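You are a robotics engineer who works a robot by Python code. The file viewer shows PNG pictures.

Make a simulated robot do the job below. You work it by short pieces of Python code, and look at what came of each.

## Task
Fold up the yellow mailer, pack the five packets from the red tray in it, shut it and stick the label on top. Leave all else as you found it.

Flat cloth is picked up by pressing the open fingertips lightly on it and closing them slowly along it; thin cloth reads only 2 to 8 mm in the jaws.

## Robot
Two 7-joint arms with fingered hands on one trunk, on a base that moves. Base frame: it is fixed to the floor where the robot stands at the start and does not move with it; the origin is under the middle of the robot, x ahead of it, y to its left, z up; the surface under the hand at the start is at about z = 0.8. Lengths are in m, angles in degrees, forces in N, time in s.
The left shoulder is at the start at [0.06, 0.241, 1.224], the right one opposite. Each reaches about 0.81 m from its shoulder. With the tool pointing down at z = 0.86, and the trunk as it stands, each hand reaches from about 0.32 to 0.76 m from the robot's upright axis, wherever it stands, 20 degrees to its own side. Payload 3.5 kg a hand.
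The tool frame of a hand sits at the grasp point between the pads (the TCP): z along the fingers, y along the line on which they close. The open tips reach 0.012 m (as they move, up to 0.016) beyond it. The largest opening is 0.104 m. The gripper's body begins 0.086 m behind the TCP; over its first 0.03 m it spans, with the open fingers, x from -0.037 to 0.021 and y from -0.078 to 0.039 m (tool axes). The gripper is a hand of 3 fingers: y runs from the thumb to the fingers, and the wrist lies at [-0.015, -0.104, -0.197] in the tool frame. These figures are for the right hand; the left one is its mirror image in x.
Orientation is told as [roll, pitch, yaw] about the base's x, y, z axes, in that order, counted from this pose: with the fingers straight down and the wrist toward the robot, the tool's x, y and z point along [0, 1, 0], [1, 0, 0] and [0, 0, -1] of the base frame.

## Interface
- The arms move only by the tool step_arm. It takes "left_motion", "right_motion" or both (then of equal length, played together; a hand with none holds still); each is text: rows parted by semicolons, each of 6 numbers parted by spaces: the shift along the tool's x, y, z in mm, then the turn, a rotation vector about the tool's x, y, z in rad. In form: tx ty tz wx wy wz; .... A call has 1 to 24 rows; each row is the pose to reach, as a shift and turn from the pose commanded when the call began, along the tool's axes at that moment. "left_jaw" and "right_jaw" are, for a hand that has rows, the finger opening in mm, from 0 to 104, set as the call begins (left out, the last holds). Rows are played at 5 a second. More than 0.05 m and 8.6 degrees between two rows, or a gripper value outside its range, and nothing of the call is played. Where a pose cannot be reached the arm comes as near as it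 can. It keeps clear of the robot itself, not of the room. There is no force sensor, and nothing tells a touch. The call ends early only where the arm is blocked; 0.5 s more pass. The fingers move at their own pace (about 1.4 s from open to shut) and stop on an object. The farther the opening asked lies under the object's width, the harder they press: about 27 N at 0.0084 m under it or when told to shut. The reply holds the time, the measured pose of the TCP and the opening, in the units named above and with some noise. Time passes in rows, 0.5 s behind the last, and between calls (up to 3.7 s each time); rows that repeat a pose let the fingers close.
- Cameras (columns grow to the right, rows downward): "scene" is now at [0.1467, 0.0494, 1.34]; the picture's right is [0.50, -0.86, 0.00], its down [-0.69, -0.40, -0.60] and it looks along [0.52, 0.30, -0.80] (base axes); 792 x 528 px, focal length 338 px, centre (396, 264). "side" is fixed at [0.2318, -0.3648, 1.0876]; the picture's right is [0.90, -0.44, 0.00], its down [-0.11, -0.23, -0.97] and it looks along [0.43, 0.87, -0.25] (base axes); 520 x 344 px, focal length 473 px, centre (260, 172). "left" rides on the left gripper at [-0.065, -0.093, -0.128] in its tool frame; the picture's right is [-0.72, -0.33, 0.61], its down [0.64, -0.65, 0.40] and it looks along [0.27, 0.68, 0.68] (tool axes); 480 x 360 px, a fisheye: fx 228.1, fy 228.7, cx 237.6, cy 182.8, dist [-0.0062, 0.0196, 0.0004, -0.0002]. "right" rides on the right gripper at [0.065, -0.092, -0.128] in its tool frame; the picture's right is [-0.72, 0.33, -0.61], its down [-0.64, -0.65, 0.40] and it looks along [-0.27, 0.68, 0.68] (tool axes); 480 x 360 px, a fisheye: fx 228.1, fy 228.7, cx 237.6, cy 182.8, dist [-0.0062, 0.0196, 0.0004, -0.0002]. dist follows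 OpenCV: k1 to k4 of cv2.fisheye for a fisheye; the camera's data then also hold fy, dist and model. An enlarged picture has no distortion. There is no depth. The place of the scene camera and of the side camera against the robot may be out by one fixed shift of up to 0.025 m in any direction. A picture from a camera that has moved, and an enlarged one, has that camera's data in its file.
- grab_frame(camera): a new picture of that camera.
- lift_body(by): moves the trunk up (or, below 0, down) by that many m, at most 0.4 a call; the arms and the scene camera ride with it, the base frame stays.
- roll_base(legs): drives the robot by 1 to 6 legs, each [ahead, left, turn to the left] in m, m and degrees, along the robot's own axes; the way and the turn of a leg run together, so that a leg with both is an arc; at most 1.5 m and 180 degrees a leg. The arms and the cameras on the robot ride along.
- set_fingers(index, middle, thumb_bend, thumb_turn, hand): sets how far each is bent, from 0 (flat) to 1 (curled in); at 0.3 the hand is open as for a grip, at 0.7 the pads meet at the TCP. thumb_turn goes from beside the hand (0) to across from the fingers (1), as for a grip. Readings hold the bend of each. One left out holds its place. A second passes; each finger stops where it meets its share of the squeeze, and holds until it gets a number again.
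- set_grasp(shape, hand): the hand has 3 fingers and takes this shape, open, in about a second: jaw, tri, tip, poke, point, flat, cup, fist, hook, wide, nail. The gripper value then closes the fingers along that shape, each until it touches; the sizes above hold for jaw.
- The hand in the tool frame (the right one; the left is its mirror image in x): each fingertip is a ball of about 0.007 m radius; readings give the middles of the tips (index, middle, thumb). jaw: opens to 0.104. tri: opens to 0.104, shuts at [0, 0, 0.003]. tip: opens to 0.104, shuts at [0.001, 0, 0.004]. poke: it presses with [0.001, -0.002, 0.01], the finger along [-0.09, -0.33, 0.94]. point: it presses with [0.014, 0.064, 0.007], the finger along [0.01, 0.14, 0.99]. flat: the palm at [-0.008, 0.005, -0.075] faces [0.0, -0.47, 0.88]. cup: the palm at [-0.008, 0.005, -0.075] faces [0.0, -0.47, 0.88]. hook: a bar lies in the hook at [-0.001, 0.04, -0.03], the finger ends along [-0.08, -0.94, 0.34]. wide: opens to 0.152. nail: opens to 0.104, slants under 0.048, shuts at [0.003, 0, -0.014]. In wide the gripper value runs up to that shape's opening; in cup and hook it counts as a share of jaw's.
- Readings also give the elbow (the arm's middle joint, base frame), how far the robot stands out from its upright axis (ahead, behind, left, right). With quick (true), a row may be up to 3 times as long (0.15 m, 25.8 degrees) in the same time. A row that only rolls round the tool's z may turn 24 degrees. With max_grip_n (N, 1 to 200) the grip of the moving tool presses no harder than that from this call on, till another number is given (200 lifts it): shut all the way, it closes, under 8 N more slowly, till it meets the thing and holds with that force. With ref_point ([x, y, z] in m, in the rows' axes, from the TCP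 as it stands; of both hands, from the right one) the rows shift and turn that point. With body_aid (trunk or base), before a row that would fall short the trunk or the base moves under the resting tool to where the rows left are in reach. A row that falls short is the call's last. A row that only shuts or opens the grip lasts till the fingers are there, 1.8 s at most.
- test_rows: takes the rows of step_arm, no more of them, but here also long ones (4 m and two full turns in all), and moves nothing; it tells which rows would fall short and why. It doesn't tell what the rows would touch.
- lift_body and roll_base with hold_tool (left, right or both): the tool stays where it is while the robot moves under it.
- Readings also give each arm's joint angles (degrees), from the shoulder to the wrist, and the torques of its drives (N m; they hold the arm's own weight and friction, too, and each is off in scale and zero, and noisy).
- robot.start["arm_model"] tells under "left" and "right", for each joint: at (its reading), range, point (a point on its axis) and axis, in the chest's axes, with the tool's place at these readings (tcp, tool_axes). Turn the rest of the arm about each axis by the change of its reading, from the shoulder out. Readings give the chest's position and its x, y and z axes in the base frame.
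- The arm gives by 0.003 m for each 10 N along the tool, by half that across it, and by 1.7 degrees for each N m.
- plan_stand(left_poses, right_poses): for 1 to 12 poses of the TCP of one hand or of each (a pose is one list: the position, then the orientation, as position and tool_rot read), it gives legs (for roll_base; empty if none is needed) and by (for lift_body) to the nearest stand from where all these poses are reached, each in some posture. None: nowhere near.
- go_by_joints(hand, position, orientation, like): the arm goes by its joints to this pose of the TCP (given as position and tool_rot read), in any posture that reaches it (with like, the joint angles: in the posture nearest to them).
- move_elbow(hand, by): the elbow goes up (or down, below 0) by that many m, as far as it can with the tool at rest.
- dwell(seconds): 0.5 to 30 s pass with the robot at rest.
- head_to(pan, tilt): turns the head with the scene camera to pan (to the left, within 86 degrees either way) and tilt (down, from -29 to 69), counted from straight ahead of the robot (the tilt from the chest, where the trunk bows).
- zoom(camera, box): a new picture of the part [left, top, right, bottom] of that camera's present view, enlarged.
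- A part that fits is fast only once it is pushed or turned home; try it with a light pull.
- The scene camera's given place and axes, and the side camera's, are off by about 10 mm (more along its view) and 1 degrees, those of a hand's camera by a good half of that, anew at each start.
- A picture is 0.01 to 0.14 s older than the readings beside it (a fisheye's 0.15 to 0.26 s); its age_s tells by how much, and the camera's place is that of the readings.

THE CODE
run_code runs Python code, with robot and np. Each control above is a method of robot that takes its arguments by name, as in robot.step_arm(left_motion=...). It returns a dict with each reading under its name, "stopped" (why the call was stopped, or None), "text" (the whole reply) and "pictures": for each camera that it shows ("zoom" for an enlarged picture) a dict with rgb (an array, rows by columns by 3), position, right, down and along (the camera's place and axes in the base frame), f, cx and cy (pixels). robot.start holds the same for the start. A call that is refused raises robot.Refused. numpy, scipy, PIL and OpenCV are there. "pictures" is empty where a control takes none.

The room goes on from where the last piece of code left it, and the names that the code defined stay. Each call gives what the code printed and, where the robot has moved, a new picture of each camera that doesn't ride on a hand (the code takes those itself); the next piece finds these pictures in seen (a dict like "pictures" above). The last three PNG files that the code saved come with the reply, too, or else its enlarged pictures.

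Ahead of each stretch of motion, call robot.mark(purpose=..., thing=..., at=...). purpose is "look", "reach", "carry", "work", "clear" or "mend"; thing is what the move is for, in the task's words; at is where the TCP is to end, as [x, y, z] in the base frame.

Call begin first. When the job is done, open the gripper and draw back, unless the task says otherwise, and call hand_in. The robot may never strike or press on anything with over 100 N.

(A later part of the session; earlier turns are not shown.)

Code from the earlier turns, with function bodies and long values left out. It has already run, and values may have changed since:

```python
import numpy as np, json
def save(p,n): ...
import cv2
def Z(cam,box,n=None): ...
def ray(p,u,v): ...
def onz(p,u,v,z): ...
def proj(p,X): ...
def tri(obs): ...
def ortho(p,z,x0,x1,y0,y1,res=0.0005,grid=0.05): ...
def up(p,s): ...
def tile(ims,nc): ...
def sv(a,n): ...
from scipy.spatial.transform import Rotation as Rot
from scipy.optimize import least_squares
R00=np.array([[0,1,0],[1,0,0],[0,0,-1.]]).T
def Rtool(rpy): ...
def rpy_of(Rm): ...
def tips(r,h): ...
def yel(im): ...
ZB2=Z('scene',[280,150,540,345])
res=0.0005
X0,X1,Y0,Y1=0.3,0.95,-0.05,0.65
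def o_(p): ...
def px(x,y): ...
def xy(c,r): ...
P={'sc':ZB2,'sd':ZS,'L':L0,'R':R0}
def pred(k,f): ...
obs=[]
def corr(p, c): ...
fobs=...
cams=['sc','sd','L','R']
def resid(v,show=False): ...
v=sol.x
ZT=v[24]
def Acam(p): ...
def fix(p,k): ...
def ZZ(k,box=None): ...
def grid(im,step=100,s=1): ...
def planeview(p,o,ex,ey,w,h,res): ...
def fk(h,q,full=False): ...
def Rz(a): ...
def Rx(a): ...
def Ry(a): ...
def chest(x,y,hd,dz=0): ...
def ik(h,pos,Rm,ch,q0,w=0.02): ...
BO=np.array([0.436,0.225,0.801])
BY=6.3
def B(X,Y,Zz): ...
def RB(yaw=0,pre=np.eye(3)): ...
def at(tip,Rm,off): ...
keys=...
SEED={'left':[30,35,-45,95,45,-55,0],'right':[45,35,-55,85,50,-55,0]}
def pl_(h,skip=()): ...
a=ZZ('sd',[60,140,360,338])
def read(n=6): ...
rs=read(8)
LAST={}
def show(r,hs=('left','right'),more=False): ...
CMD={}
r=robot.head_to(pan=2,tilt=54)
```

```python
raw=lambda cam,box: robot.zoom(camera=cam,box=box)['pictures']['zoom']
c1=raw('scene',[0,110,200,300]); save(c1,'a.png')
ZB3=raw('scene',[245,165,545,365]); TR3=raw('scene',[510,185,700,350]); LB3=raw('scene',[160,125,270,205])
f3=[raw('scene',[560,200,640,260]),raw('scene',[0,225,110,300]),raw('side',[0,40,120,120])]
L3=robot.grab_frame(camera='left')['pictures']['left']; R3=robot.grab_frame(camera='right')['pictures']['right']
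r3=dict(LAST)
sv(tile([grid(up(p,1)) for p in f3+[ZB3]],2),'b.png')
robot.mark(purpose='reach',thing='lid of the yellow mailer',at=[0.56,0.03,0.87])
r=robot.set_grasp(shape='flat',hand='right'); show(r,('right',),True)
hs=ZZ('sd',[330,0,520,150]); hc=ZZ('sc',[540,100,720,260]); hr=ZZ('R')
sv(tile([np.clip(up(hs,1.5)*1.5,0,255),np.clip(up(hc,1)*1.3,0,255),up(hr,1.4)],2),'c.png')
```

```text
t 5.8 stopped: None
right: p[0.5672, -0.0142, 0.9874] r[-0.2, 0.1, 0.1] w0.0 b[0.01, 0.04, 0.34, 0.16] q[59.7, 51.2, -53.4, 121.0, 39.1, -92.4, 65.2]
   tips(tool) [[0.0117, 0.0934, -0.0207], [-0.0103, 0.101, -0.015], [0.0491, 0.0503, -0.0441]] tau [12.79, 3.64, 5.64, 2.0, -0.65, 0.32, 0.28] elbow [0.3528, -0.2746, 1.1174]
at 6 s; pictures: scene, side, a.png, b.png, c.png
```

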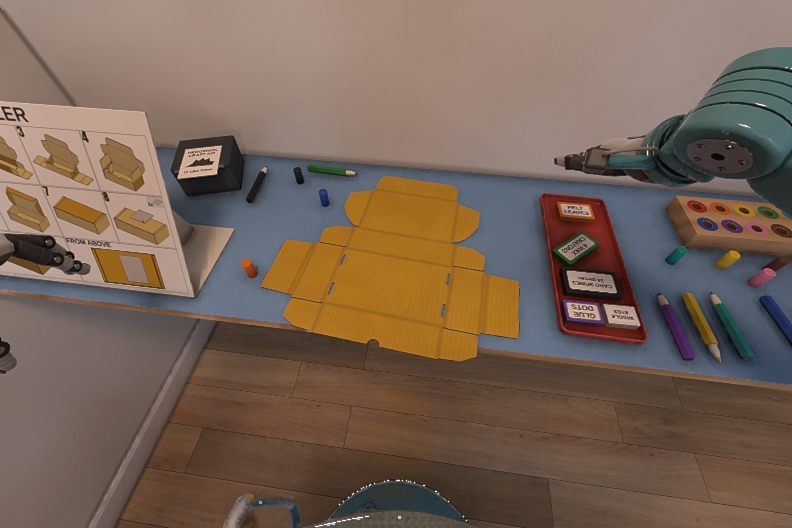

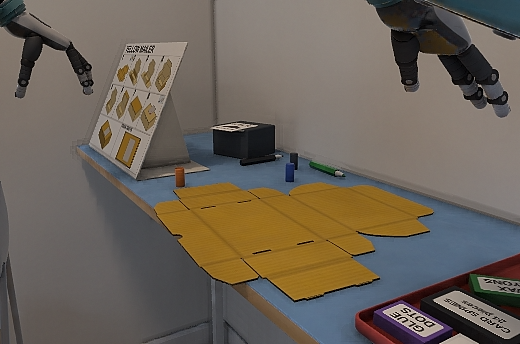

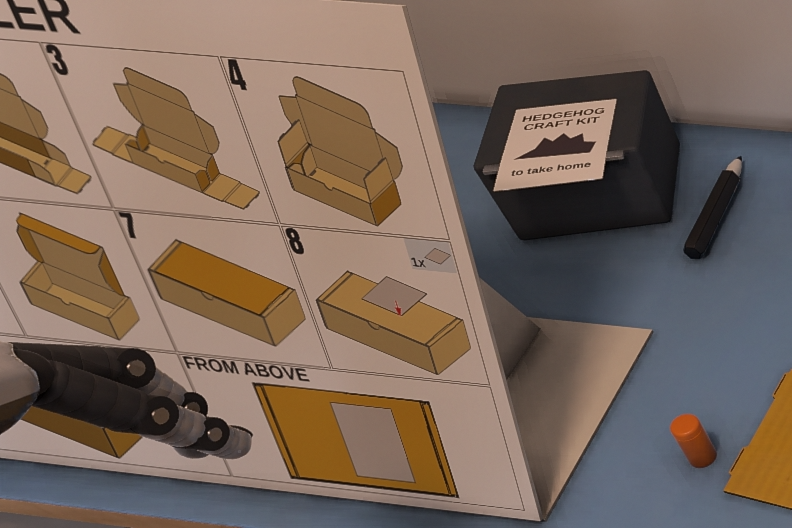

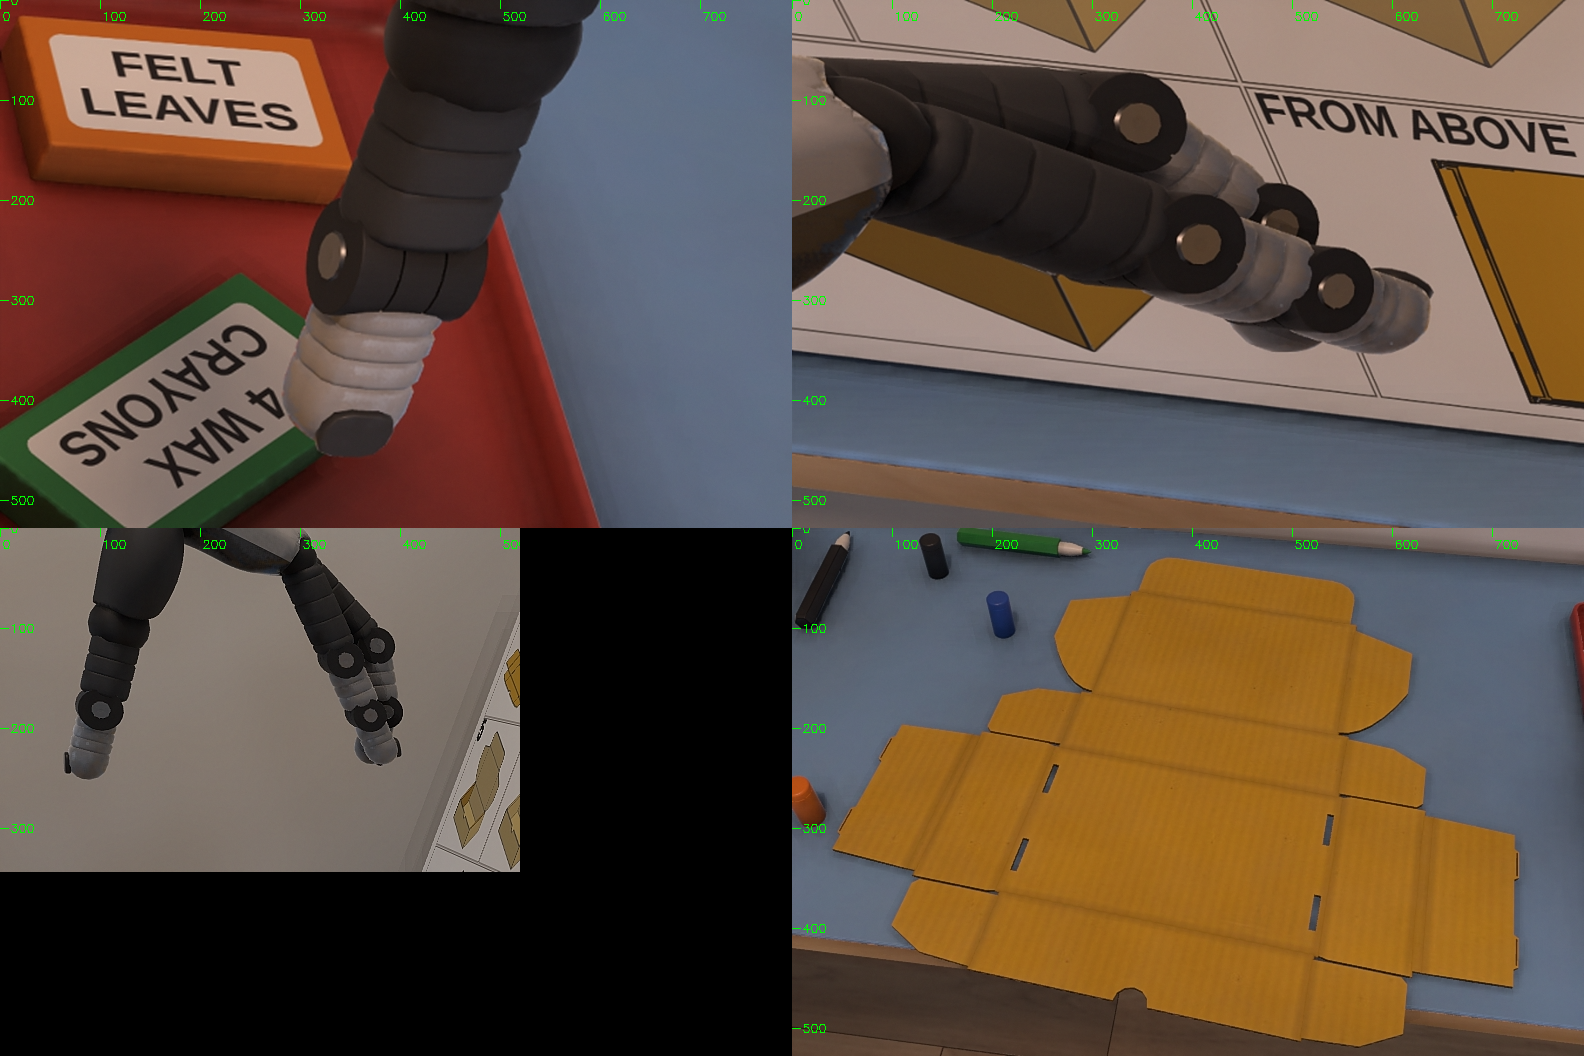

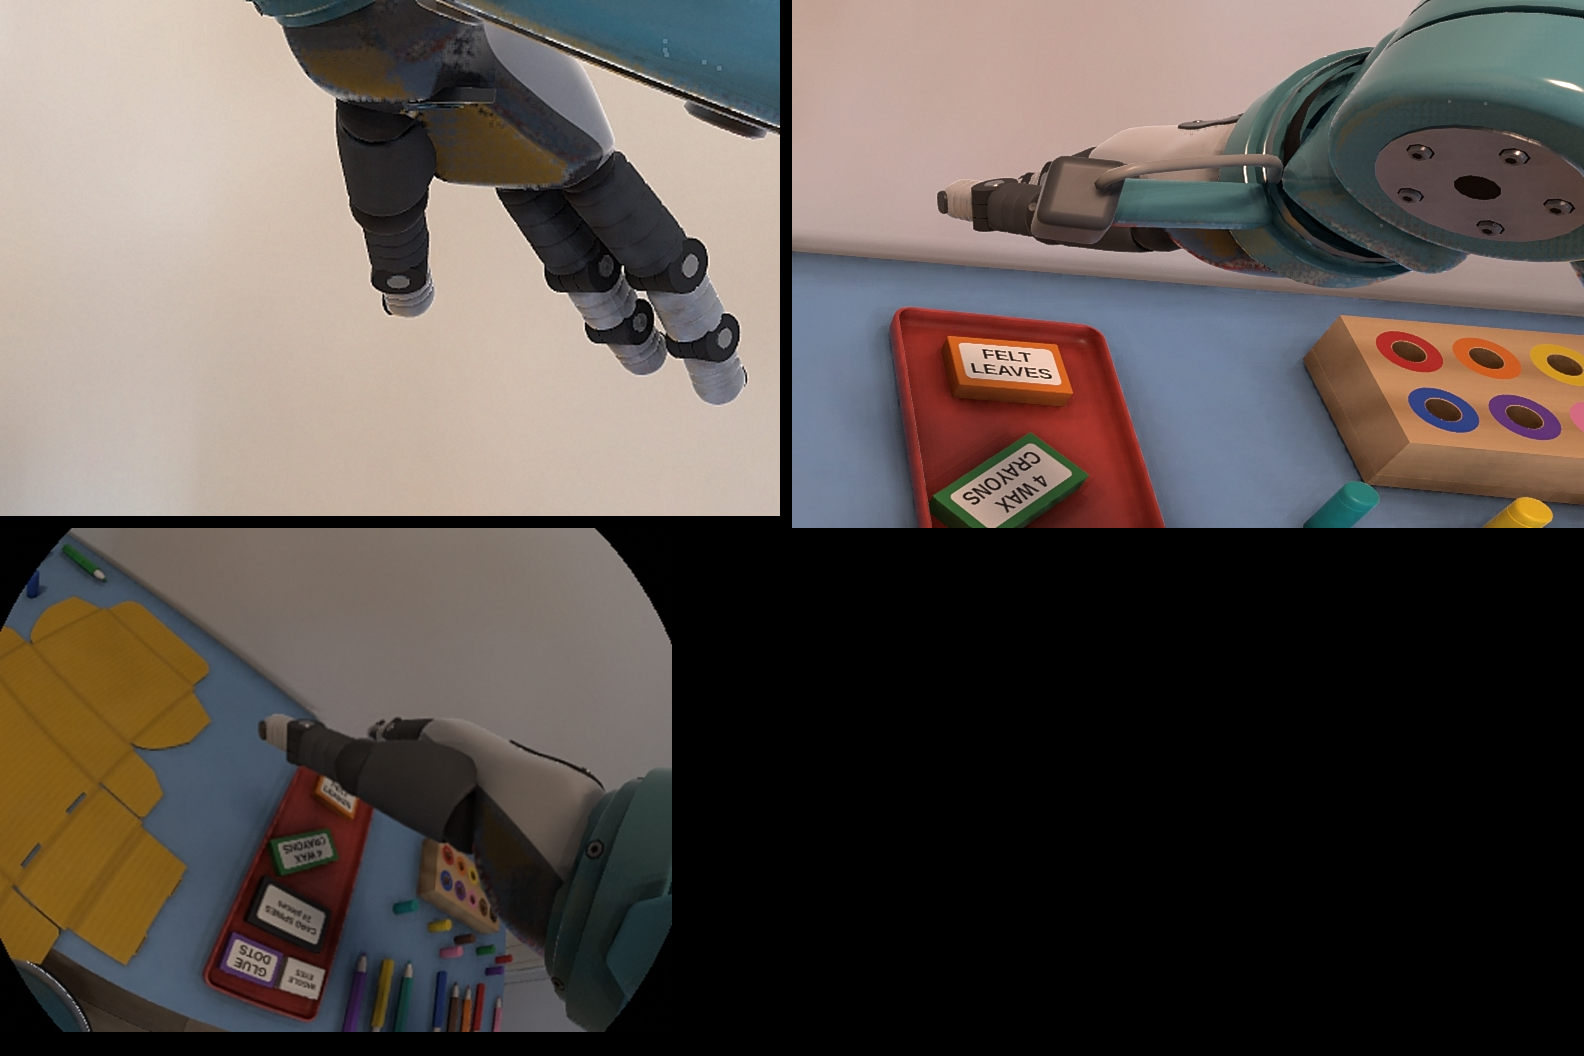

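```python
F0=v[25:].reshape(-1,2)
def match(pref,pnew,F,z,w=36,m=24,thr=0.85):
    A=yel(ortho(pref,z,X0,X1,Y0,Y1,res,0)); Bi=ortho(pnew,z,X0,X1,Y0,Y1,res,0); Bm=yel(Bi); out=[]
    for i,f in enumerate(F):
        cf=px(*f); c=np.round(cf).astype(int)
        if (Bi[c[1]-w:c[1]+w,c[0]-w:c[0]+w].sum(2)==0).mean()>0.02: continue
        M=cv2.matchTemplate(Bm[c[1]-w-m:c[1]+w+m+1,c[0]-w-m:c[0]+w+m+1],cv2.GaussianBlur(A,(0,0),1)[c[1]-w:c[1]+w+1,c[0]-w:c[0]+w+1],cv2.TM_CCOEFF_NORMED)
        _,mx,_,l=cv2.minMaxLoc(M)
        if mx>thr: g=xy(cf[0]+l[0]-m,cf[1]+l[1]-m); out.append((i,proj(pnew,[*g,z]),g-f))
    return out
ref=fix(ZB2,'sc')
OB=[(i,k,P[k],uv) for i,k,uv in obs]
for k,p in [('sc',ZB3),('R',R3),('L',L3)]:
    mm=match(ref,fix(p,k),F0,ZT); print(k,len(mm),np.round(np.mean([d for _,_,d in mm],0)*1000,1) if mm else None,np.round(np.std([d for _,_,d in mm],0)*1000,1) if mm else None)
    OB+=[(i,k,p,uv) for i,uv,_ in mm]
tl3=tips(r3,'left');tr3=tips(r3,'right')
FO=fobs+[('sc',f3[0],tr3[2],(347,390)),('sc',f3[1],tl3[0],(597,311)),('sd',f3[2],tl3[2],(89,232)),('sd',f3[2],tl3[0],(380,219))]
def fx(p,k,C,S):
    q=corr(p,C[k])
    if k in('sc','sd'): q['position']=q['position']+S
    return q
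def resid2(v,show=False):
    C={k:v[6*i:6*i+6] for i,k in enumerate(cams)}; z=v[24]; S=v[25:28]; F=v[28:].reshape(-1,2); out=[]; cache={}
    for i,k,p,uv in OB:
        if id(p) not in cache: cache[id(p)]=fx(p,k,C,S)
        q=cache[id(p)]; X=np.array([*F[i],z]); out+=list((proj(q,X)-uv)/q['f']*np.linalg.norm(X-q['position'])/(0.0006 if k in('sc','sd') else 0.0012))
    for k,p,X,uv in FO:
        q=fx(p,k,C,S); e=(proj(q,X)-uv)/q['f']*np.linalg.norm(X-q['position']); out+=list(e/0.001)
        if show: print(k,np.round(e*1000,1),end=' ')
    for k in cams:
        s=((0.005,0.005,0.01),0.015) if k in('sc','sd') else ((0.003,0.003,0.007),0.008)
        out+=list(C[k][:3]/s[0])+list(C[k][3:]/s[1])
    return np.r_[out,S/0.02]
v0=np.r_[v[:25],-0.012,0.003,-0.021,F0.ravel()]; v0[0:3]=0; v0[6:9]=0
sol=least_squares(resid2,v0,loss='soft_l1'); v2=sol.x; rr=resid2(v2,True)
C2={k:v2[6*i:6*i+6] for i,k in enumerate(cams)}; S2=v2[25:28]
print()
for k in cams: print(k,np.round(C2[k][:3]*1000,1),np.round(np.degrees(C2[k][3:]),2))
print('S',S2,'z',v2[24],'rms',np.sqrt(np.mean(rr**2)),'shift of features',(v2[28:].reshape(-1,2)-F0).mean(0))
def fix(p,k): return fx(p,k,C2,S2)
ZT=v2[24]
sv(ortho(fix(ZB3,'sc'),ZT,0.35,0.85,0.0,0.55,0.0005,0.05),'a.png')
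```

```text
sc 19 [-2.6 -0.8] [0.3 0.3]
R 12 [-0.2 -0.1] [0.4 0.8]
L 13 [ 2.6 -0.7] [2.2 1.6]
sd [-0.  -1.3] sd [-0.3  0.4] sd [ 1.  -0.5] sd [ 0.4 -0.1] sd [1.6 0.2] sc [ 0.8 -0.2] sc [-0.1 -0.2] sc [ 1.  -0.1] sc [ 0.6 -0.5] L [-1.5 -1.2] R [-1.4  0.4] L [2.2 1.3] L [2.1 0.7] sc [-0.1  0.3] sc [-5.8  0.3] sd [-1.4 -0. ] sd [ 0.1 -0.1] 
sc [-4.4  1.7 -1.8] [ 0.92 -0.17 -0.41]
sd [-4.8  0.2 -1.1] [-0.17 -0.71 -0.04]
L [-1.7 -2.6  8.2] [-0.18  0.6  -0.29]
R [ -1.3  -1.5 -10.1] [-0.08  0.01  0.08]
S [-0.00683904 -0.00071233 -0.02223139] z 0.8042077599306473 rms 0.6927825504625559 shift of features [-7.25533479e-05  1.48108194e-03]
at 6 s; pictures: a.png
```

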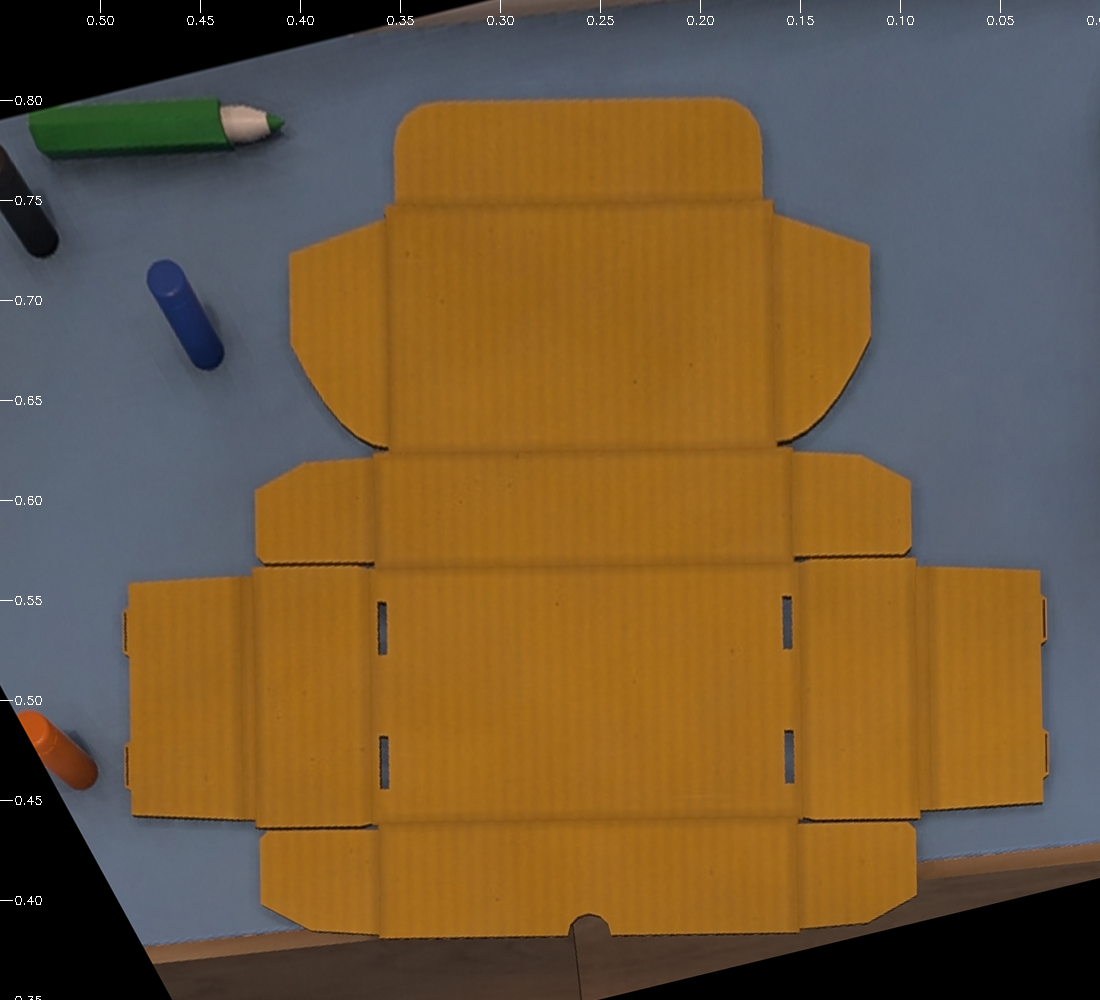

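```python
TZ=ZT-0.003
def T4(Rm=np.eye(3),t=(0,0,0)):
    T=np.eye(4);T[:3,:3]=Rm;T[:3,3]=t;return T
def tp(T,P_): P_=np.asarray(P_,float); return P_@T[:3,:3].T+T[:3,3]
def rect(l,w0,w1=None):
    w1=w0 if w1 is None else w1
    return [(0,-w0),(l,-w1),(l,w1),(0,w0)]
ear=[(0,0.002),(0.055,0.002),(0.0595,0.006),(0.0595,0.040),(0.035,0.053),(0,0.055)]
dust=[(0,0.002),(0.01,0.005),(0.02,0.012),(0.035,0.032),(0.0485,0.054),(0.0485,0.100),(0,0.117)]
neg=lambda p:[(u,-s) for u,s in p][::-1]
tuck=[(0,-.0915),(.034,-.0915),(.046,-.086),(.052,-.073),(.052,.073),(.046,.086),(.034,.0915),(0,.0915)]
# name: parent, hinge origin in parent, heading of the panel's x in parent, polygon
PAN={'F':('base',(-.0635,0),180,rect(.057,.1045)),'K':('base',(.0635,0),0,rect(.0575,.1045)),
'FR':('F',(0,.1045),90,neg(ear)),'FL':('F',(0,-.1045),-90,ear),'KR':('K',(0,-.1045),-90,ear),'KL':('K',(0,.1045),90,neg(ear)),
'lid':('K',(.0575,0),0,rect(.124,.0965)),'DR':('lid',(0,-.0965),-90,dust),'DL':('lid',(0,.0965),90,neg(dust)),'tuck':('lid',(.124,0),0,tuck),
'RO':('base',(0,-.108),-90,rect(.057,.065)),'RS':('RO',(.057,0),0,rect(.0075,.061)),'RI':('RS',(.0075,0),0,rect(.0545,.061,.058)),
'LO':('base',(0,.108),90,rect(.057,.065)),'LS':('LO',(.057,0),0,rect(.0075,.061)),'LI':('LS',(.0075,0),0,rect(.0545,.061,.058))}
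POLY={k:np.array(v_[3],float) for k,v_ in PAN.items()}; POLY['base']=np.array([(-.0635,-.108),(.0635,-.108),(.0635,.108),(-.0635,.108)])
def frames(TB,ang):
    Fm={'base':TB@T4(t=(0,0,0.0015))}
    for k,(par,o,hd,_) in PAN.items(): Fm[k]=Fm[par]@T4(Rz(hd)@Ry(-ang.get(k,0)),(o[0],o[1],0))
    return Fm
def TBox(x,y,yaw): return T4(Rz(yaw),(x,y,TZ))
def polydist(P2,poly):
    a=poly;b=np.roll(poly,-1,0);d=b-a
    t=np.clip(((P2[:,None]-a)*d).sum(-1)/(d*d).sum(-1),0,1); dist=np.linalg.norm(P2[:,None]-a-t[...,None]*d,axis=-1).min(1)
    cr=d[:,0]*(P2[:,None,1]-a[:,1])-d[:,1]*(P2[:,None,0]-a[:,0]); ins=(cr>=0).all(1)|(cr<=0).all(1)
    return np.where(ins,0,dist)
def two(a,b,l1,l2,out):
    d=b-a;Ld=np.linalg.norm(d);u=d/Ld
    if Ld>=l1+l2: return a+d*l1/(l1+l2)
    x=(l1*l1-l2*l2+Ld*Ld)/(2*Ld); n=out-u*(out@u); n/=np.linalg.norm(n)
    return a+u*x+n*np.sqrt(max(l1*l1-x*x,0))
def jawtips(w):
    y=w/2+0.007; z=0.003+0.006*np.sin(np.pi*min(w,0.104)/0.104)
    return np.array([[.006,y,z],[-.011,y,z+.001],[0,-y-.001,z-.001]])
FLAT=np.array([[0.012,0.094,-0.022],[-0.010,0.103,-0.017],[0.049,0.050,-0.044]])
def handpts(h,tp3):
    # tp3 in the RIGHT hand's tool axes; returns points, radii, names
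    out=[]
    def cap(a,b,r0,r1,n,k=6):
        for t in np.linspace(0,1,k): out.append((np.array(a)*(1-t)+np.array(b)*t,r0+(r1-r0)*t,n))
    for m,t,l1,l2,n in [((.014,.031,-.08),tp3[0],.047,.040,'index'),((-.016,.035,-.08),tp3[1],.047,.046,'middle')]:
        p=two(np.array(m),t,l1,l2,np.array([0,.8,-.3])); cap(m,p,.01,.009,n+'1'); cap(p,t,.009,.007,n,8)
    c=np.array([.012,-.03,-.094]); t=tp3[2]; p=two(c,t,.045,.056,np.array([0.2,-1,0.])); cap(c,p,.015,.012,'thumb1'); cap(p,t,.011,.007,'thumb',8)
    for x in(-.018,.006): cap((x,.025,-.085),(x,-.052,-.113),.014,.02,'palm')
    cap((-.015,-.06,-.138),(-.015,-.104,-.197),.034,.046,'wrist'); cap((.065,-.092,-.128),(.07,-.102,-.138),.018,.018,'cam',2); cap((.065,-.1,-.135),(0,-.085,-.165),.01,.01,'cam',4)
    Pn=np.array([o[0] for o in out])
    if h=='left': Pn[:,0]*=-1
    return Pn,np.array([o[1] for o in out]),np.array([o[2] for o in out])
def handw(h,pos,Rm,tp3):
    Pn,rad,nm=handpts(h,tp3); return pos+Pn@Rm.T,rad,nm
def clear(h,pos,Rm,tp3,Fm,thr=0.004):
    Pw,rad,nm=handw(h,pos,Rm,tp3); res_=[]
    for k,T in Fm.items():
        l=(Pw-T[:3,3])@T[:3,:3]; d=np.hypot(polydist(l[:,:2],POLY[k]),l[:,2])-0.0015-rad
        for n in dict.fromkeys(nm):
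            m=d[nm==n].min()
            if m<thr: res_.append(f'{k}/{n}:{m*1000:.0f}')
    e=(Pw-BO)@Rz(BY)[:,0]+0.030
    d=np.hypot(np.minimum(e,0),np.maximum(Pw[:,2]-TZ,0))-rad
    if d.min()<thr: res_.append(f'table/{nm[d.argmin()]}:{d.min()*1000:.0f}')
    return res_
def hh(pl_,Rl,tl_,pr_,Rr,tr_):
    a,ra,na=handw('left',pl_,Rl,tl_); b,rb,nb=handw('right',pr_,Rr,tr_)
    d=np.linalg.norm(a[:,None]-b[None],axis=-1)-ra[:,None]-rb[None]; i,j=np.unravel_index(d.argmin(),d.shape); return round(d.min()*1000),na[i],nb[j]
def overlay(p,Fm,s=1,gain=1.25,col=(0,255,0)):
    im=np.ascontiguousarray(np.clip(up(p,s)*gain,0,255).astype('uint8'))
    for k,T in Fm.items():
        pl2=POLY[k]; pts=np.concatenate([np.linspace(pl2[i],pl2[(i+1)%len(pl2)],5)[:-1] for i in range(len(pl2))])
        uv=(proj(p,tp(T,np.c_[pts,np.full(len(pts),0.0015)]))+0.5)*s-0.5
        cv2.polylines(im,[np.round(uv*16).astype('int32')],True,col,1,cv2.LINE_AA,4)
    return im
from scipy.spatial.transform import Slerp
from scipy.interpolate import CubicSpline
def spline(wp,n,ease=True):
    # wp: list of (pos,R); smooth path through them, n rows (the start left out)
    Pp=np.array([w[0] for w in wp]); Rs=Rot.from_matrix([w[1] for w in wp])
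    d=np.r_[0,np.cumsum(np.maximum(np.linalg.norm(np.diff(Pp,axis=0),axis=1),0.25*(Rs[1:]*Rs[:-1].inv()).magnitude())+1e-6)]
    u=np.arange(1,n+1)/n
    if ease: u=u-0.5*np.sin(2*np.pi*u)/(2*np.pi)
    from scipy.interpolate import PchipInterpolator
    cs=PchipInterpolator(d,Pp); sl=Slerp(d,Rs); s=np.clip(u*d[-1],0,d[-1])
    return [(cs(x),sl(x).as_matrix()) for x in s]
def rows(h,ps):
    p0,R0_=CMD[h]
    return '; '.join(' '.join('%.2f'%x for x in R0_.T@(p-p0)*1000)+' '+' '.join('%.5f'%x for x in Rot.from_matrix(R0_.T@Rm).as_rotvec()) for p,Rm in ps)
def steps(h,ps):
    a=[CMD[h]]+list(ps); return round(max(np.linalg.norm(a[i+1][0]-a[i][0]) for i in range(len(ps)))*1000),round(max(np.degrees(Rot.from_matrix(a[i+1][1]@a[i][1].T).magnitude()) for i in range(len(ps))),1)
def sync(h): CMD[h]=(np.array(LAST[h+'_position']),Rtool(LAST[h+'_tool_rot']))
def kw(L=None,R=None,lj=None,rj=None):
    k={}
    if L is not None and R is not None:
        n=max(len(L),len(R)); L=list(L)+[L[-1]]*(n-len(L)); R=list(R)+[R[-1]]*(n-len(R))
    if L is not None: k['left_motion']=rows('left',L)
    if R is not None: k['right_motion']=rows('right',R)
    if lj is not None: k['left_jaw']=lj
    if rj is not None: k['right_jaw']=rj
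    return k
def test(L=None,R=None):
    print('steps',steps('left',L) if L else '',steps('right',R) if R else '', robot.test_rows(**kw(L,R))['text'])
def go(L=None,R=None,lj=None,rj=None,more=False,**o):
    r=robot.step_arm(**kw(L,R,lj,rj),**o)
    if L is not None: CMD['left']=L[-1]
    if R is not None: CMD['right']=R[-1]
    show(r,more=more)
    if r['stopped']: print(r['text'][:600])
    return r
def mark(p,t,a): robot.mark(purpose=p,thing=t,at=[round(float(x),4) for x in a])
sync('left');sync('right')
TB0=TBox(0.503,0.257,0.8); TB1=TBox(BO[0],BO[1],BY); BO[2]=TZ
# left hand on the base, in the box's frame
J104=np.array([[.006,.059,.003],[-.011,.059,.004],[0,-.06,.002]]); MIR=np.array([-1,1,1])
RLb=Rz(-60)@R00@Ry(10)@Rx(-1.0)
tt=(J104*MIR)@RLb.T; print(np.round(tt*1000,1), 'wrist',np.round(RLb@[.015,-.104,-.197],3))
pLb=np.array([-0.054,0.088,0.003+0.007])-tt[2]
def inB(TB,p,Rm,dz=0): return (tp(TB,p)+[0,0,dz],TB[:3,:3]@Rm)
print(np.round((pLb+tt)*1000,1))
sv(overlay(fix(ZB3,'sc'),frames(TB0,{}),1.5),'a.png')
for a in(100,110,120,130): print(a,clear('left',*inB(TB1,pLb,RLb),J104,frames(TB1,{'K':a})))
Lp=spline([CMD['left'],(np.array([0.40,0.38,0.93]),Rz(20)@inB(TB0,pLb,RLb)[1]),inB(TB0,pLb,RLb,0.035),inB(TB0,pLb,RLb,0.006)],14)
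test(L=Lp)
```

```text
[[ 24.7 -53.9  -3. ]
 [ 39.4 -45.5  -1. ]
 [-29.5  52.2  -3. ]] wrist [-0.07   0.083  0.195]
[[  0.2 -18.1  10. ]
 [ 14.9  -9.7  12. ]
 [-54.   88.   10. ]]
100 ['base/index:0', 'base/middle:2', 'base/thumb:0', 'table/index:3']
110 ['base/index:0', 'base/middle:2', 'base/thumb:0', 'table/index:3']
120 ['base/index:0', 'base/middle:2', 'base/thumb:0', 'lid/middle1:2', 'lid/palm:-1', 'lid/wrist:2', 'tuck/wrist:-5', 'table/index:3']
130 ['base/index:0', 'base/middle:2', 'base/thumb:0', 'lid/middle1:-11', 'lid/middle:-7', 'lid/palm:-17', 'lid/wrist:-21', 'DL/palm:-4', 'DL/wrist:-11', 'tuck/palm:-7', 'tuck/wrist:-37', 'table/index:3']
steps (47, np.float64(9.1))  left hand would fall short: row 1, 2, 3, 4, 5, 6, 7 (row 1: joint 4 at its end (1 is at the shoulder); short by 0.009 m and 2.0 degrees; another posture of the arm reaches the last pose; with body_aid the robot looks for a place from which the rows are in reach)
left fingertips at the last pose, as now bent (base frame): [[0.503, 0.24, 0.816], [0.518, 0.247, 0.818], [0.448, 0.343, 0.816]]
at 6 s; pictures: scene, side, a.png
```

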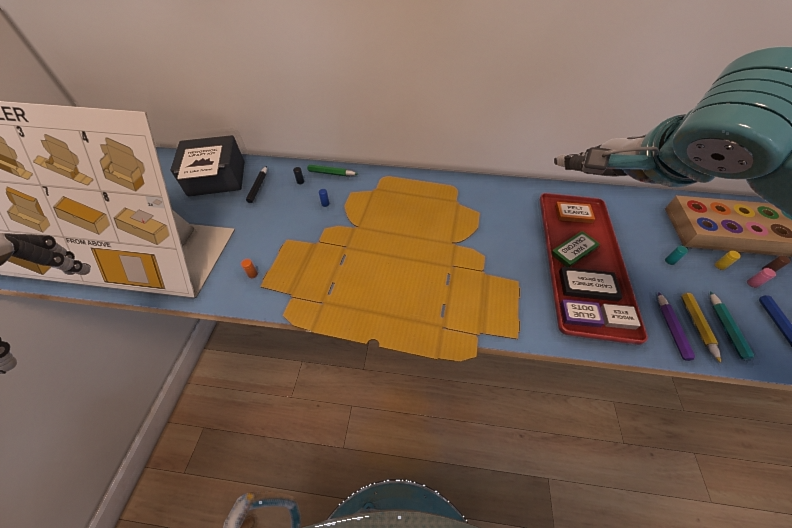

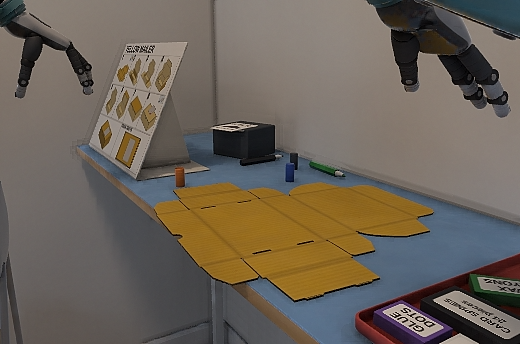

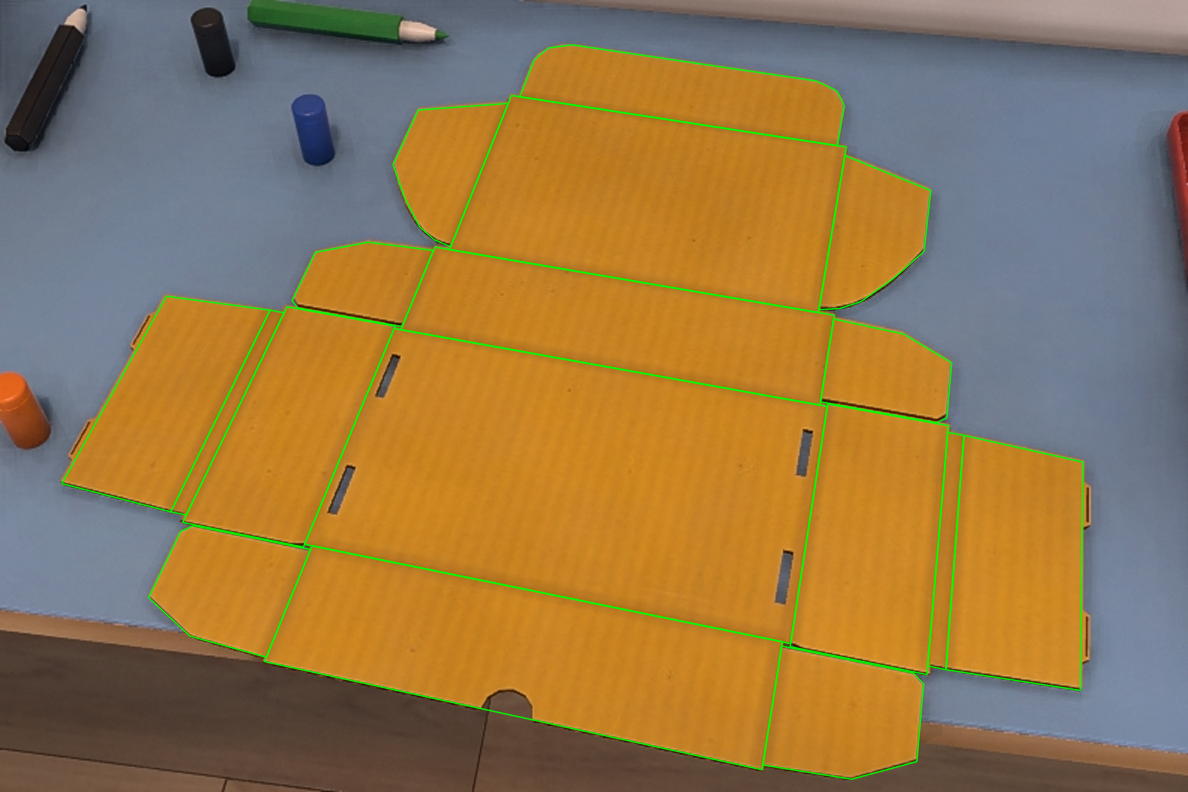

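```python
RLb=Rz(-60)@R00@Ry(14)@Rx(-1.15)
tt=(J104*MIR)@RLb.T; pLb=np.array([-0.054,0.088,0.010])-tt[2]; print(np.round((pLb+tt)*1000,1))
Rf=inB(TB0,pLb,RLb)[1]
mid=Slerp([0,1],Rot.from_matrix([CMD['left'][1],Rf]))
Lp=spline([CMD['left'],(np.array([0.32,0.51,0.915]),mid(0.33).as_matrix()),(np.array([0.425,0.365,0.865]),mid(0.8).as_matrix()),inB(TB0,pLb,RLb,0.025),inB(TB0,pLb,RLb,0.004)],16)
t=robot.test_rows(**kw(Lp))['text']; print(steps('left',Lp),t)
if 'short' not in t and steps('left',Lp)[1]<8.6:
    mark('reach','base panel of the yellow mailer',Lp[-1][0]); r=go(L=Lp,more=True)
    a=ZZ('sd',[170,150,320,250]); b=ZZ('sc',[300,200,480,350])
    im=np.ascontiguousarray(np.clip(up(a,2)*1.5,0,255).astype('uint8'))
    for X in tips(r,'left'):
        u=(proj(a,X)+.5)*2; cv2.circle(im,tuple(int(x) for x in u),int(2*a['f']*0.007/np.linalg.norm(X-a['position'])),(0,255,0),1)
    im2=np.ascontiguousarray(up(b,1.3))
    for X in tips(r,'left'):
        u=(proj(b,X)+.5)*1.3; cv2.circle(im2,tuple(int(x) for x in u),int(1.3*b['f']*0.007/np.linalg.norm(X-b['position'])),(0,255,0),1)
    sv(tile([im,im2],2),'a.png'); print(tips(r,'left'))
```

```text
[[  0.2 -18.1   9.9]
 [ 14.7  -9.8  13. ]
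 [-54.   88.   10. ]]
(40, np.float64(7.1)) every row is in reach
left fingertips at the last pose, as now bent (base frame): [[0.503, 0.24, 0.814], [0.517, 0.247, 0.817], [0.448, 0.343, 0.814]]
t 9.4 stopped: None
left: p[0.4769, 0.2919, 0.8178] r[14.0, -0.9, -59.3] w0.1039 b[0.3, 0.3, 0.3, 0.97] q[29.2, 22.8, -40.4, 102.1, 39.4, -64.3, -32.5] dev mm [-0.9 -0.4 -0.5] deg [0.2 0.1 0.2]
   tips(tool) [[-0.0062, 0.058, 0.0029], [0.0107, 0.0586, 0.0048], [0.0008, -0.059, 0.0023]] tau [7.8, 1.21, 3.87, 5.3, 0.11, 0.63, -0.04] elbow [0.151, 0.5042, 0.968]
right: p[0.5672, -0.0143, 0.9874] r[-0.3, 0.1, 0.1] w0.0 b[0.0, 0.01, 0.32, 0.0] q[59.7, 51.2, -53.4, 121.0, 39.1, -92.5, 65.2] dev mm [ 0.  -0.1  0. ] deg [-0.1 -0.   0. ]
   tips(tool) [[0.0119, 0.0962, -0.024], [-0.0105, 0.1057, -0.02], [0.0408, 0.0568, -0.0466]] tau [12.84, 4.25, 5.72, 1.96, -0.55, 0.25, 0.14] elbow [0.352, -0.2759, 1.1146]
[[0.50197295 0.2392633  0.81439778]
 [0.51675632 0.24738433 0.81665185]
 [0.44794392 0.34327788 0.81483538]]
at 9 s; pictures: scene, side
```

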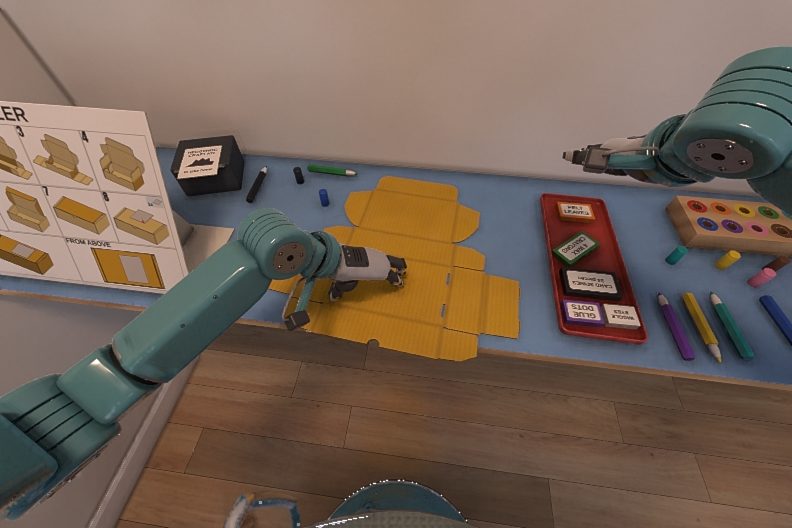

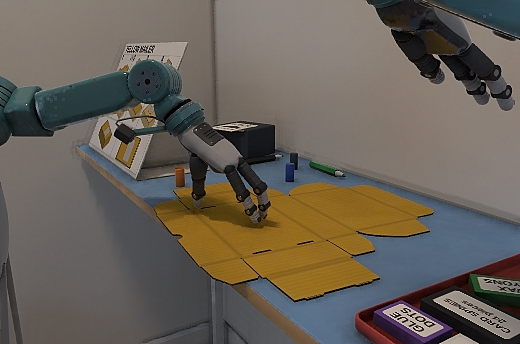

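View /workdir/runs/start0/a.png

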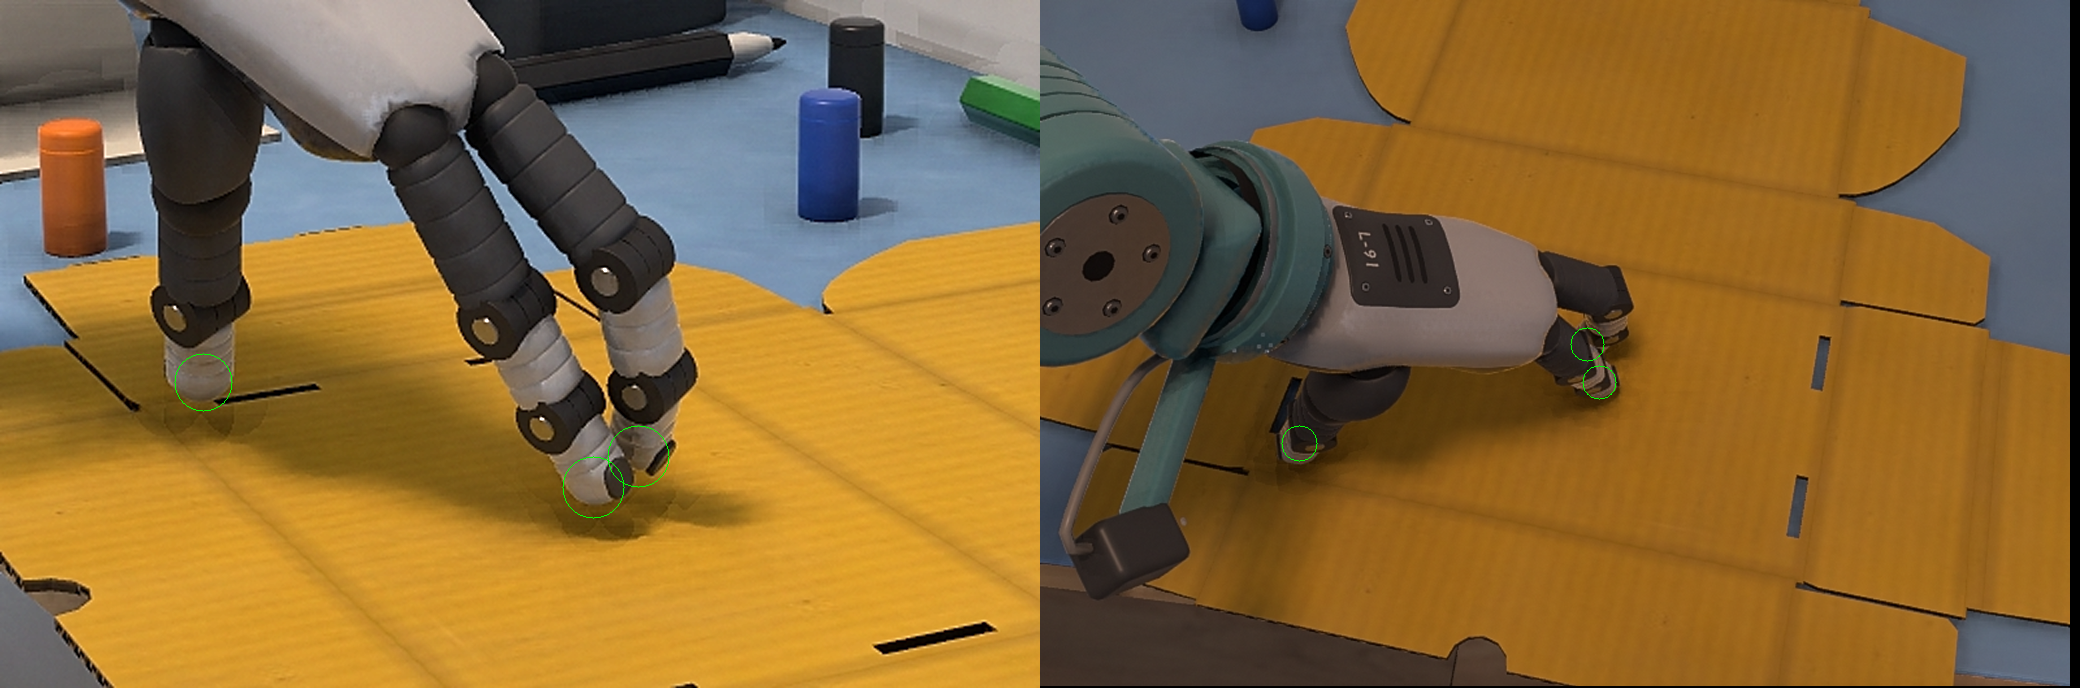

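```python
Lp=[inB(TB0,pLb,RLb,d) for d in(0.0,-0.003)]
r=go(L=Lp,more=True)
def circ(p,pts,s,gain=1.4,im=None):
    if im is None: im=np.ascontiguousarray(np.clip(up(p,s)*gain,0,255).astype('uint8'))
    for X in pts:
        u=(proj(p,X)+.5)*s-.5; cv2.circle(im,tuple(int(x*16) for x in u),int(16*s*p['f']*0.007/np.linalg.norm(X-p['position'])),(0,255,255),1,cv2.LINE_AA,4)
    return im
a=ZZ('sd',[185,175,285,240]); sv(circ(a,tips(r,'left'),2),'a.png'); print(tips(r,'left'))
```

```text
t 10.1 stopped: None
left: p[0.4784, 0.2919, 0.8117] r[14.0, -0.9, -59.2] w0.104 b[0.3, 0.3, 0.3, 0.97] q[28.9, 22.7, -40.6, 101.0, 39.4, -63.2, -33.0] dev mm [ 0.6 -0.4  0.4] deg [0.2 0.1 0.3]
   tips(tool) [[-0.0062, 0.058, 0.0029], [0.0107, 0.0586, 0.0048], [0.0, -0.0597, 0.002]] tau [7.64, 0.59, 2.9, 3.47, 0.05, 0.39, -0.06] elbow [0.1508, 0.5004, 0.9699]
right: p[0.5673, -0.0153, 0.9867] r[-0.3, 0.1, 0.1] w0.0 b[0.0, 0.01, 0.32, 0.0] q[59.7, 51.2, -53.4, 121.0, 39.1, -92.5, 65.2] dev mm [ 0.1 -1.1 -0.7] deg [-0.1 -0.   0. ]
   tips(tool) [[0.0119, 0.0962, -0.024], [-0.0105, 0.1057, -0.02], [0.0408, 0.0568, -0.0466]] tau [12.51, 3.7, 5.37, 1.74, -0.53, 0.31, 0.2] elbow [0.3517, -0.2789, 1.1116]
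[[0.50356478 0.23930714 0.80829778]
 [0.51833396 0.24745396 0.81055185]
 [0.44826602 0.34339515 0.80882192]]
at 10 s; pictures: scene, side, a.png
```

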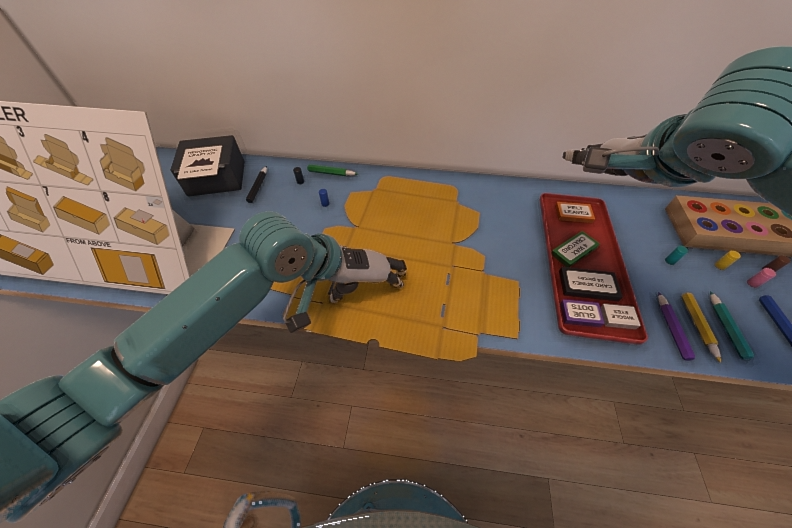

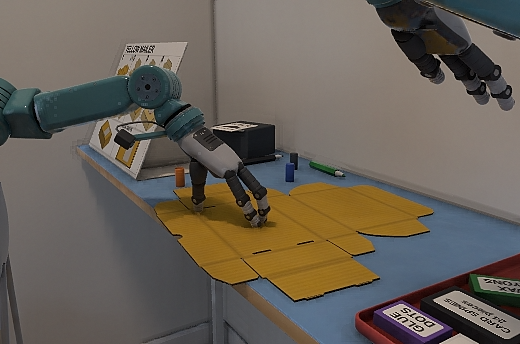

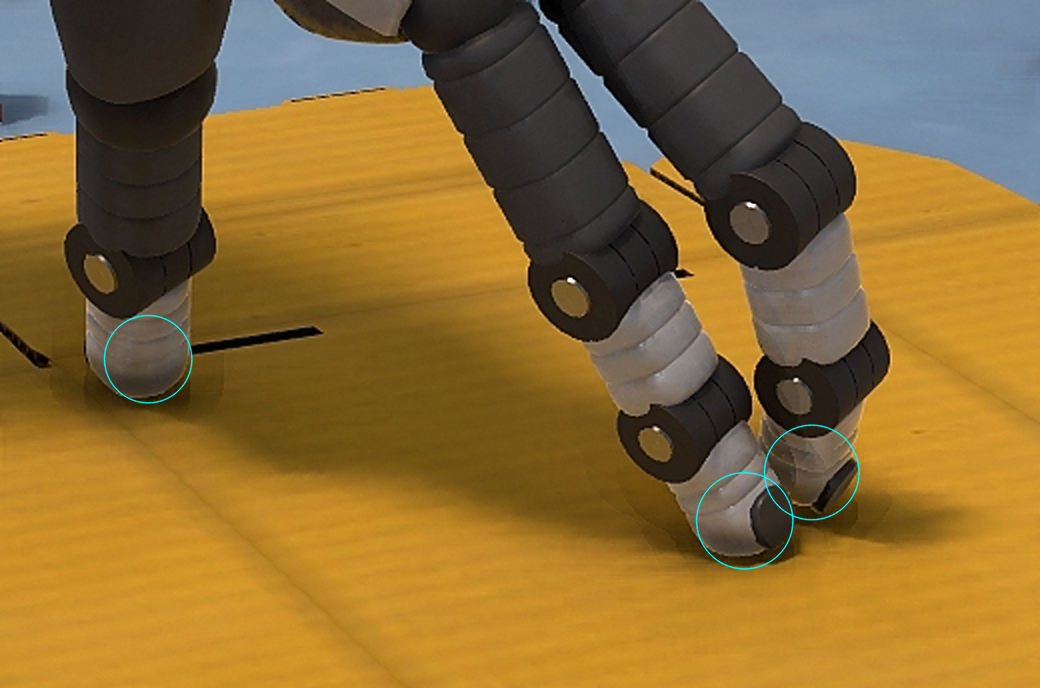

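```python
FLAT=np.array([[0.012,0.096,-0.024],[-0.0105,0.1057,-0.02],[0.041,0.057,-0.0466]])
AX=np.array([0,0.75,0.66]);AX/=np.linalg.norm(AX)
def Rflat(psi,pitch=0,rho=0): return Rz(psi)@Ry(-pitch)@R00@Rot.from_rotvec(AX*np.radians(rho)).as_matrix()
def tipat(TB,X,Rb,off): return inB(TB,np.array(X)-Rb@off,Rb)
n=14; u=np.arange(1,n+1)/n; u=u-0.8*np.sin(2*np.pi*u)/(2*np.pi)
Lp=[inB(TBox(0.503+(BO[0]-0.503)*x,0.257+(BO[1]-0.257)*x,0.8+(BY-0.8)*x),pLb,RLb,-0.004) for x in u]
Rend=tipat(TB1,(0.15,-0.20,0.06),Rflat(92,12),FLAT[0])
Rp=spline([CMD['right'],Rend],n)
print(Rend[0],clear('right',*Rend,FLAT,frames(TB1,{})),steps('right',Rp))
t=robot.test_rows(**kw(Lp,Rp))['text']; print(t)
```

```text
[ 0.63175036 -0.04358077  0.8177727 ] [] (19, np.float64(10.5))
right hand would fall short: row 14 (row 14: the arm is stretched; short by 0.004 m and 2.0 degrees; the last pose is in reach with the trunk moved by -0.1 m; with body_aid the robot looks for a place from which the rows are in reach)
left fingertips at the last pose, as now bent (base frame): [[0.437, 0.208, 0.806], [0.451, 0.217, 0.809], [0.372, 0.306, 0.806]]
right fingertips at the last pose, as now bent (base frame): [[0.607, 0.041, 0.86], [0.628, 0.055, 0.858], [0.584, -0.006, 0.875]]
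at 10 s; pictures: scene, side
```

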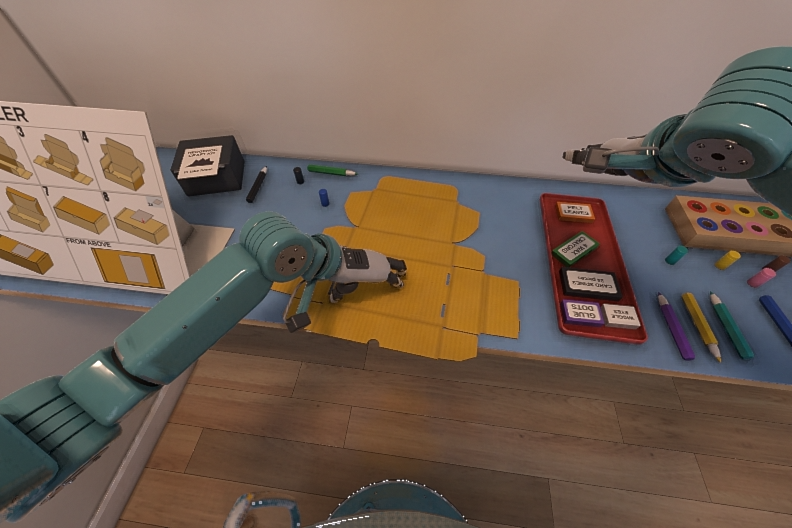

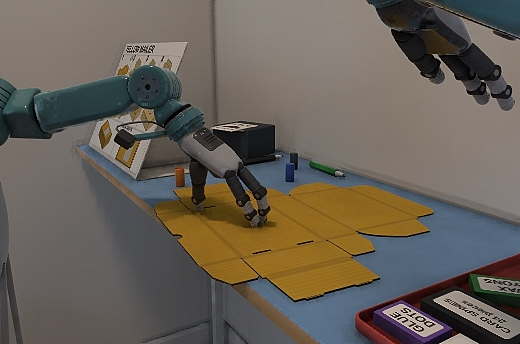

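```python
Rend=tipat(TB1,(0.15,-0.20,0.06),Rflat(78,12),FLAT[0])
n=16; u=np.arange(1,n+1)/n; u=u-0.8*np.sin(2*np.pi*u)/(2*np.pi)
Lp=[inB(TBox(0.503+(BO[0]-0.503)*x,0.257+(BO[1]-0.257)*x,0.8+(BY-0.8)*x),pLb,RLb,-0.004) for x in u]
Rp=spline([CMD['right'],Rend],n)
def ok(L=None,R=None):
    t=robot.test_rows(**kw(L,R))['text']; s=[steps(h,x) for h,x in(('left',L),('right',R)) if x is not None]
    good='short' not in t and all(a<50 and b<8.6 for a,b in s)
    if not good: print('NOT OK',s,t)
    return good
if ok(Lp,Rp):
    mark('carry','yellow mailer blank to the table edge',Lp[-1][0]); r=go(Lp,Rp,more=True)
    a=ZZ('sc',[250,190,550,400]); sv(overlay(a,frames(TB1,{}),1.5),'a.png')
    b=ZZ('sd',[120,160,420,344]); sv(overlay(b,frames(TB1,{}),2),'b.png')
```

```text
t 13.7 stopped: None
left: p[0.4073, 0.256, 0.813] r[13.9, -1.9, -54.0] w0.0911 b[0.37, 0.3, 0.38, 0.97] q[17.2, 22.6, -42.5, 116.7, 23.7, -66.7, -19.6] dev mm [-0.2 -1.8  2.7] deg [-0.7 -0.4 -0. ]
   tips(tool) [[-0.0049, 0.0488, 0.0048], [0.0107, 0.0586, 0.0048], [-0.0034, -0.0556, 0.0018]] tau [2.31, 1.16, 1.1, 2.57, 0.19, -0.78, -0.12] elbow [0.0933, 0.4897, 0.9464]
right: p[0.6098, -0.0485, 0.819] r[0.0, -12.1, 84.2] w0.0 b[0.0, 0.01, 0.32, 0.0] q[51.0, 42.7, -50.5, 55.7, 111.7, -64.6, -86.0] dev mm [-0.4 -1.5  1.2] deg [ 0.1 -0.  -0.1]
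   tips(tool) [[0.0119, 0.0962, -0.024], [-0.0105, 0.1057, -0.02], [0.0408, 0.0568, -0.0466]] tau [14.6, 5.1, 4.4, 2.22, 0.77, -0.16, 0.13] elbow [0.3462, -0.2448, 1.0673]
at 15 s; pictures: scene, side, a.png, b.png
```

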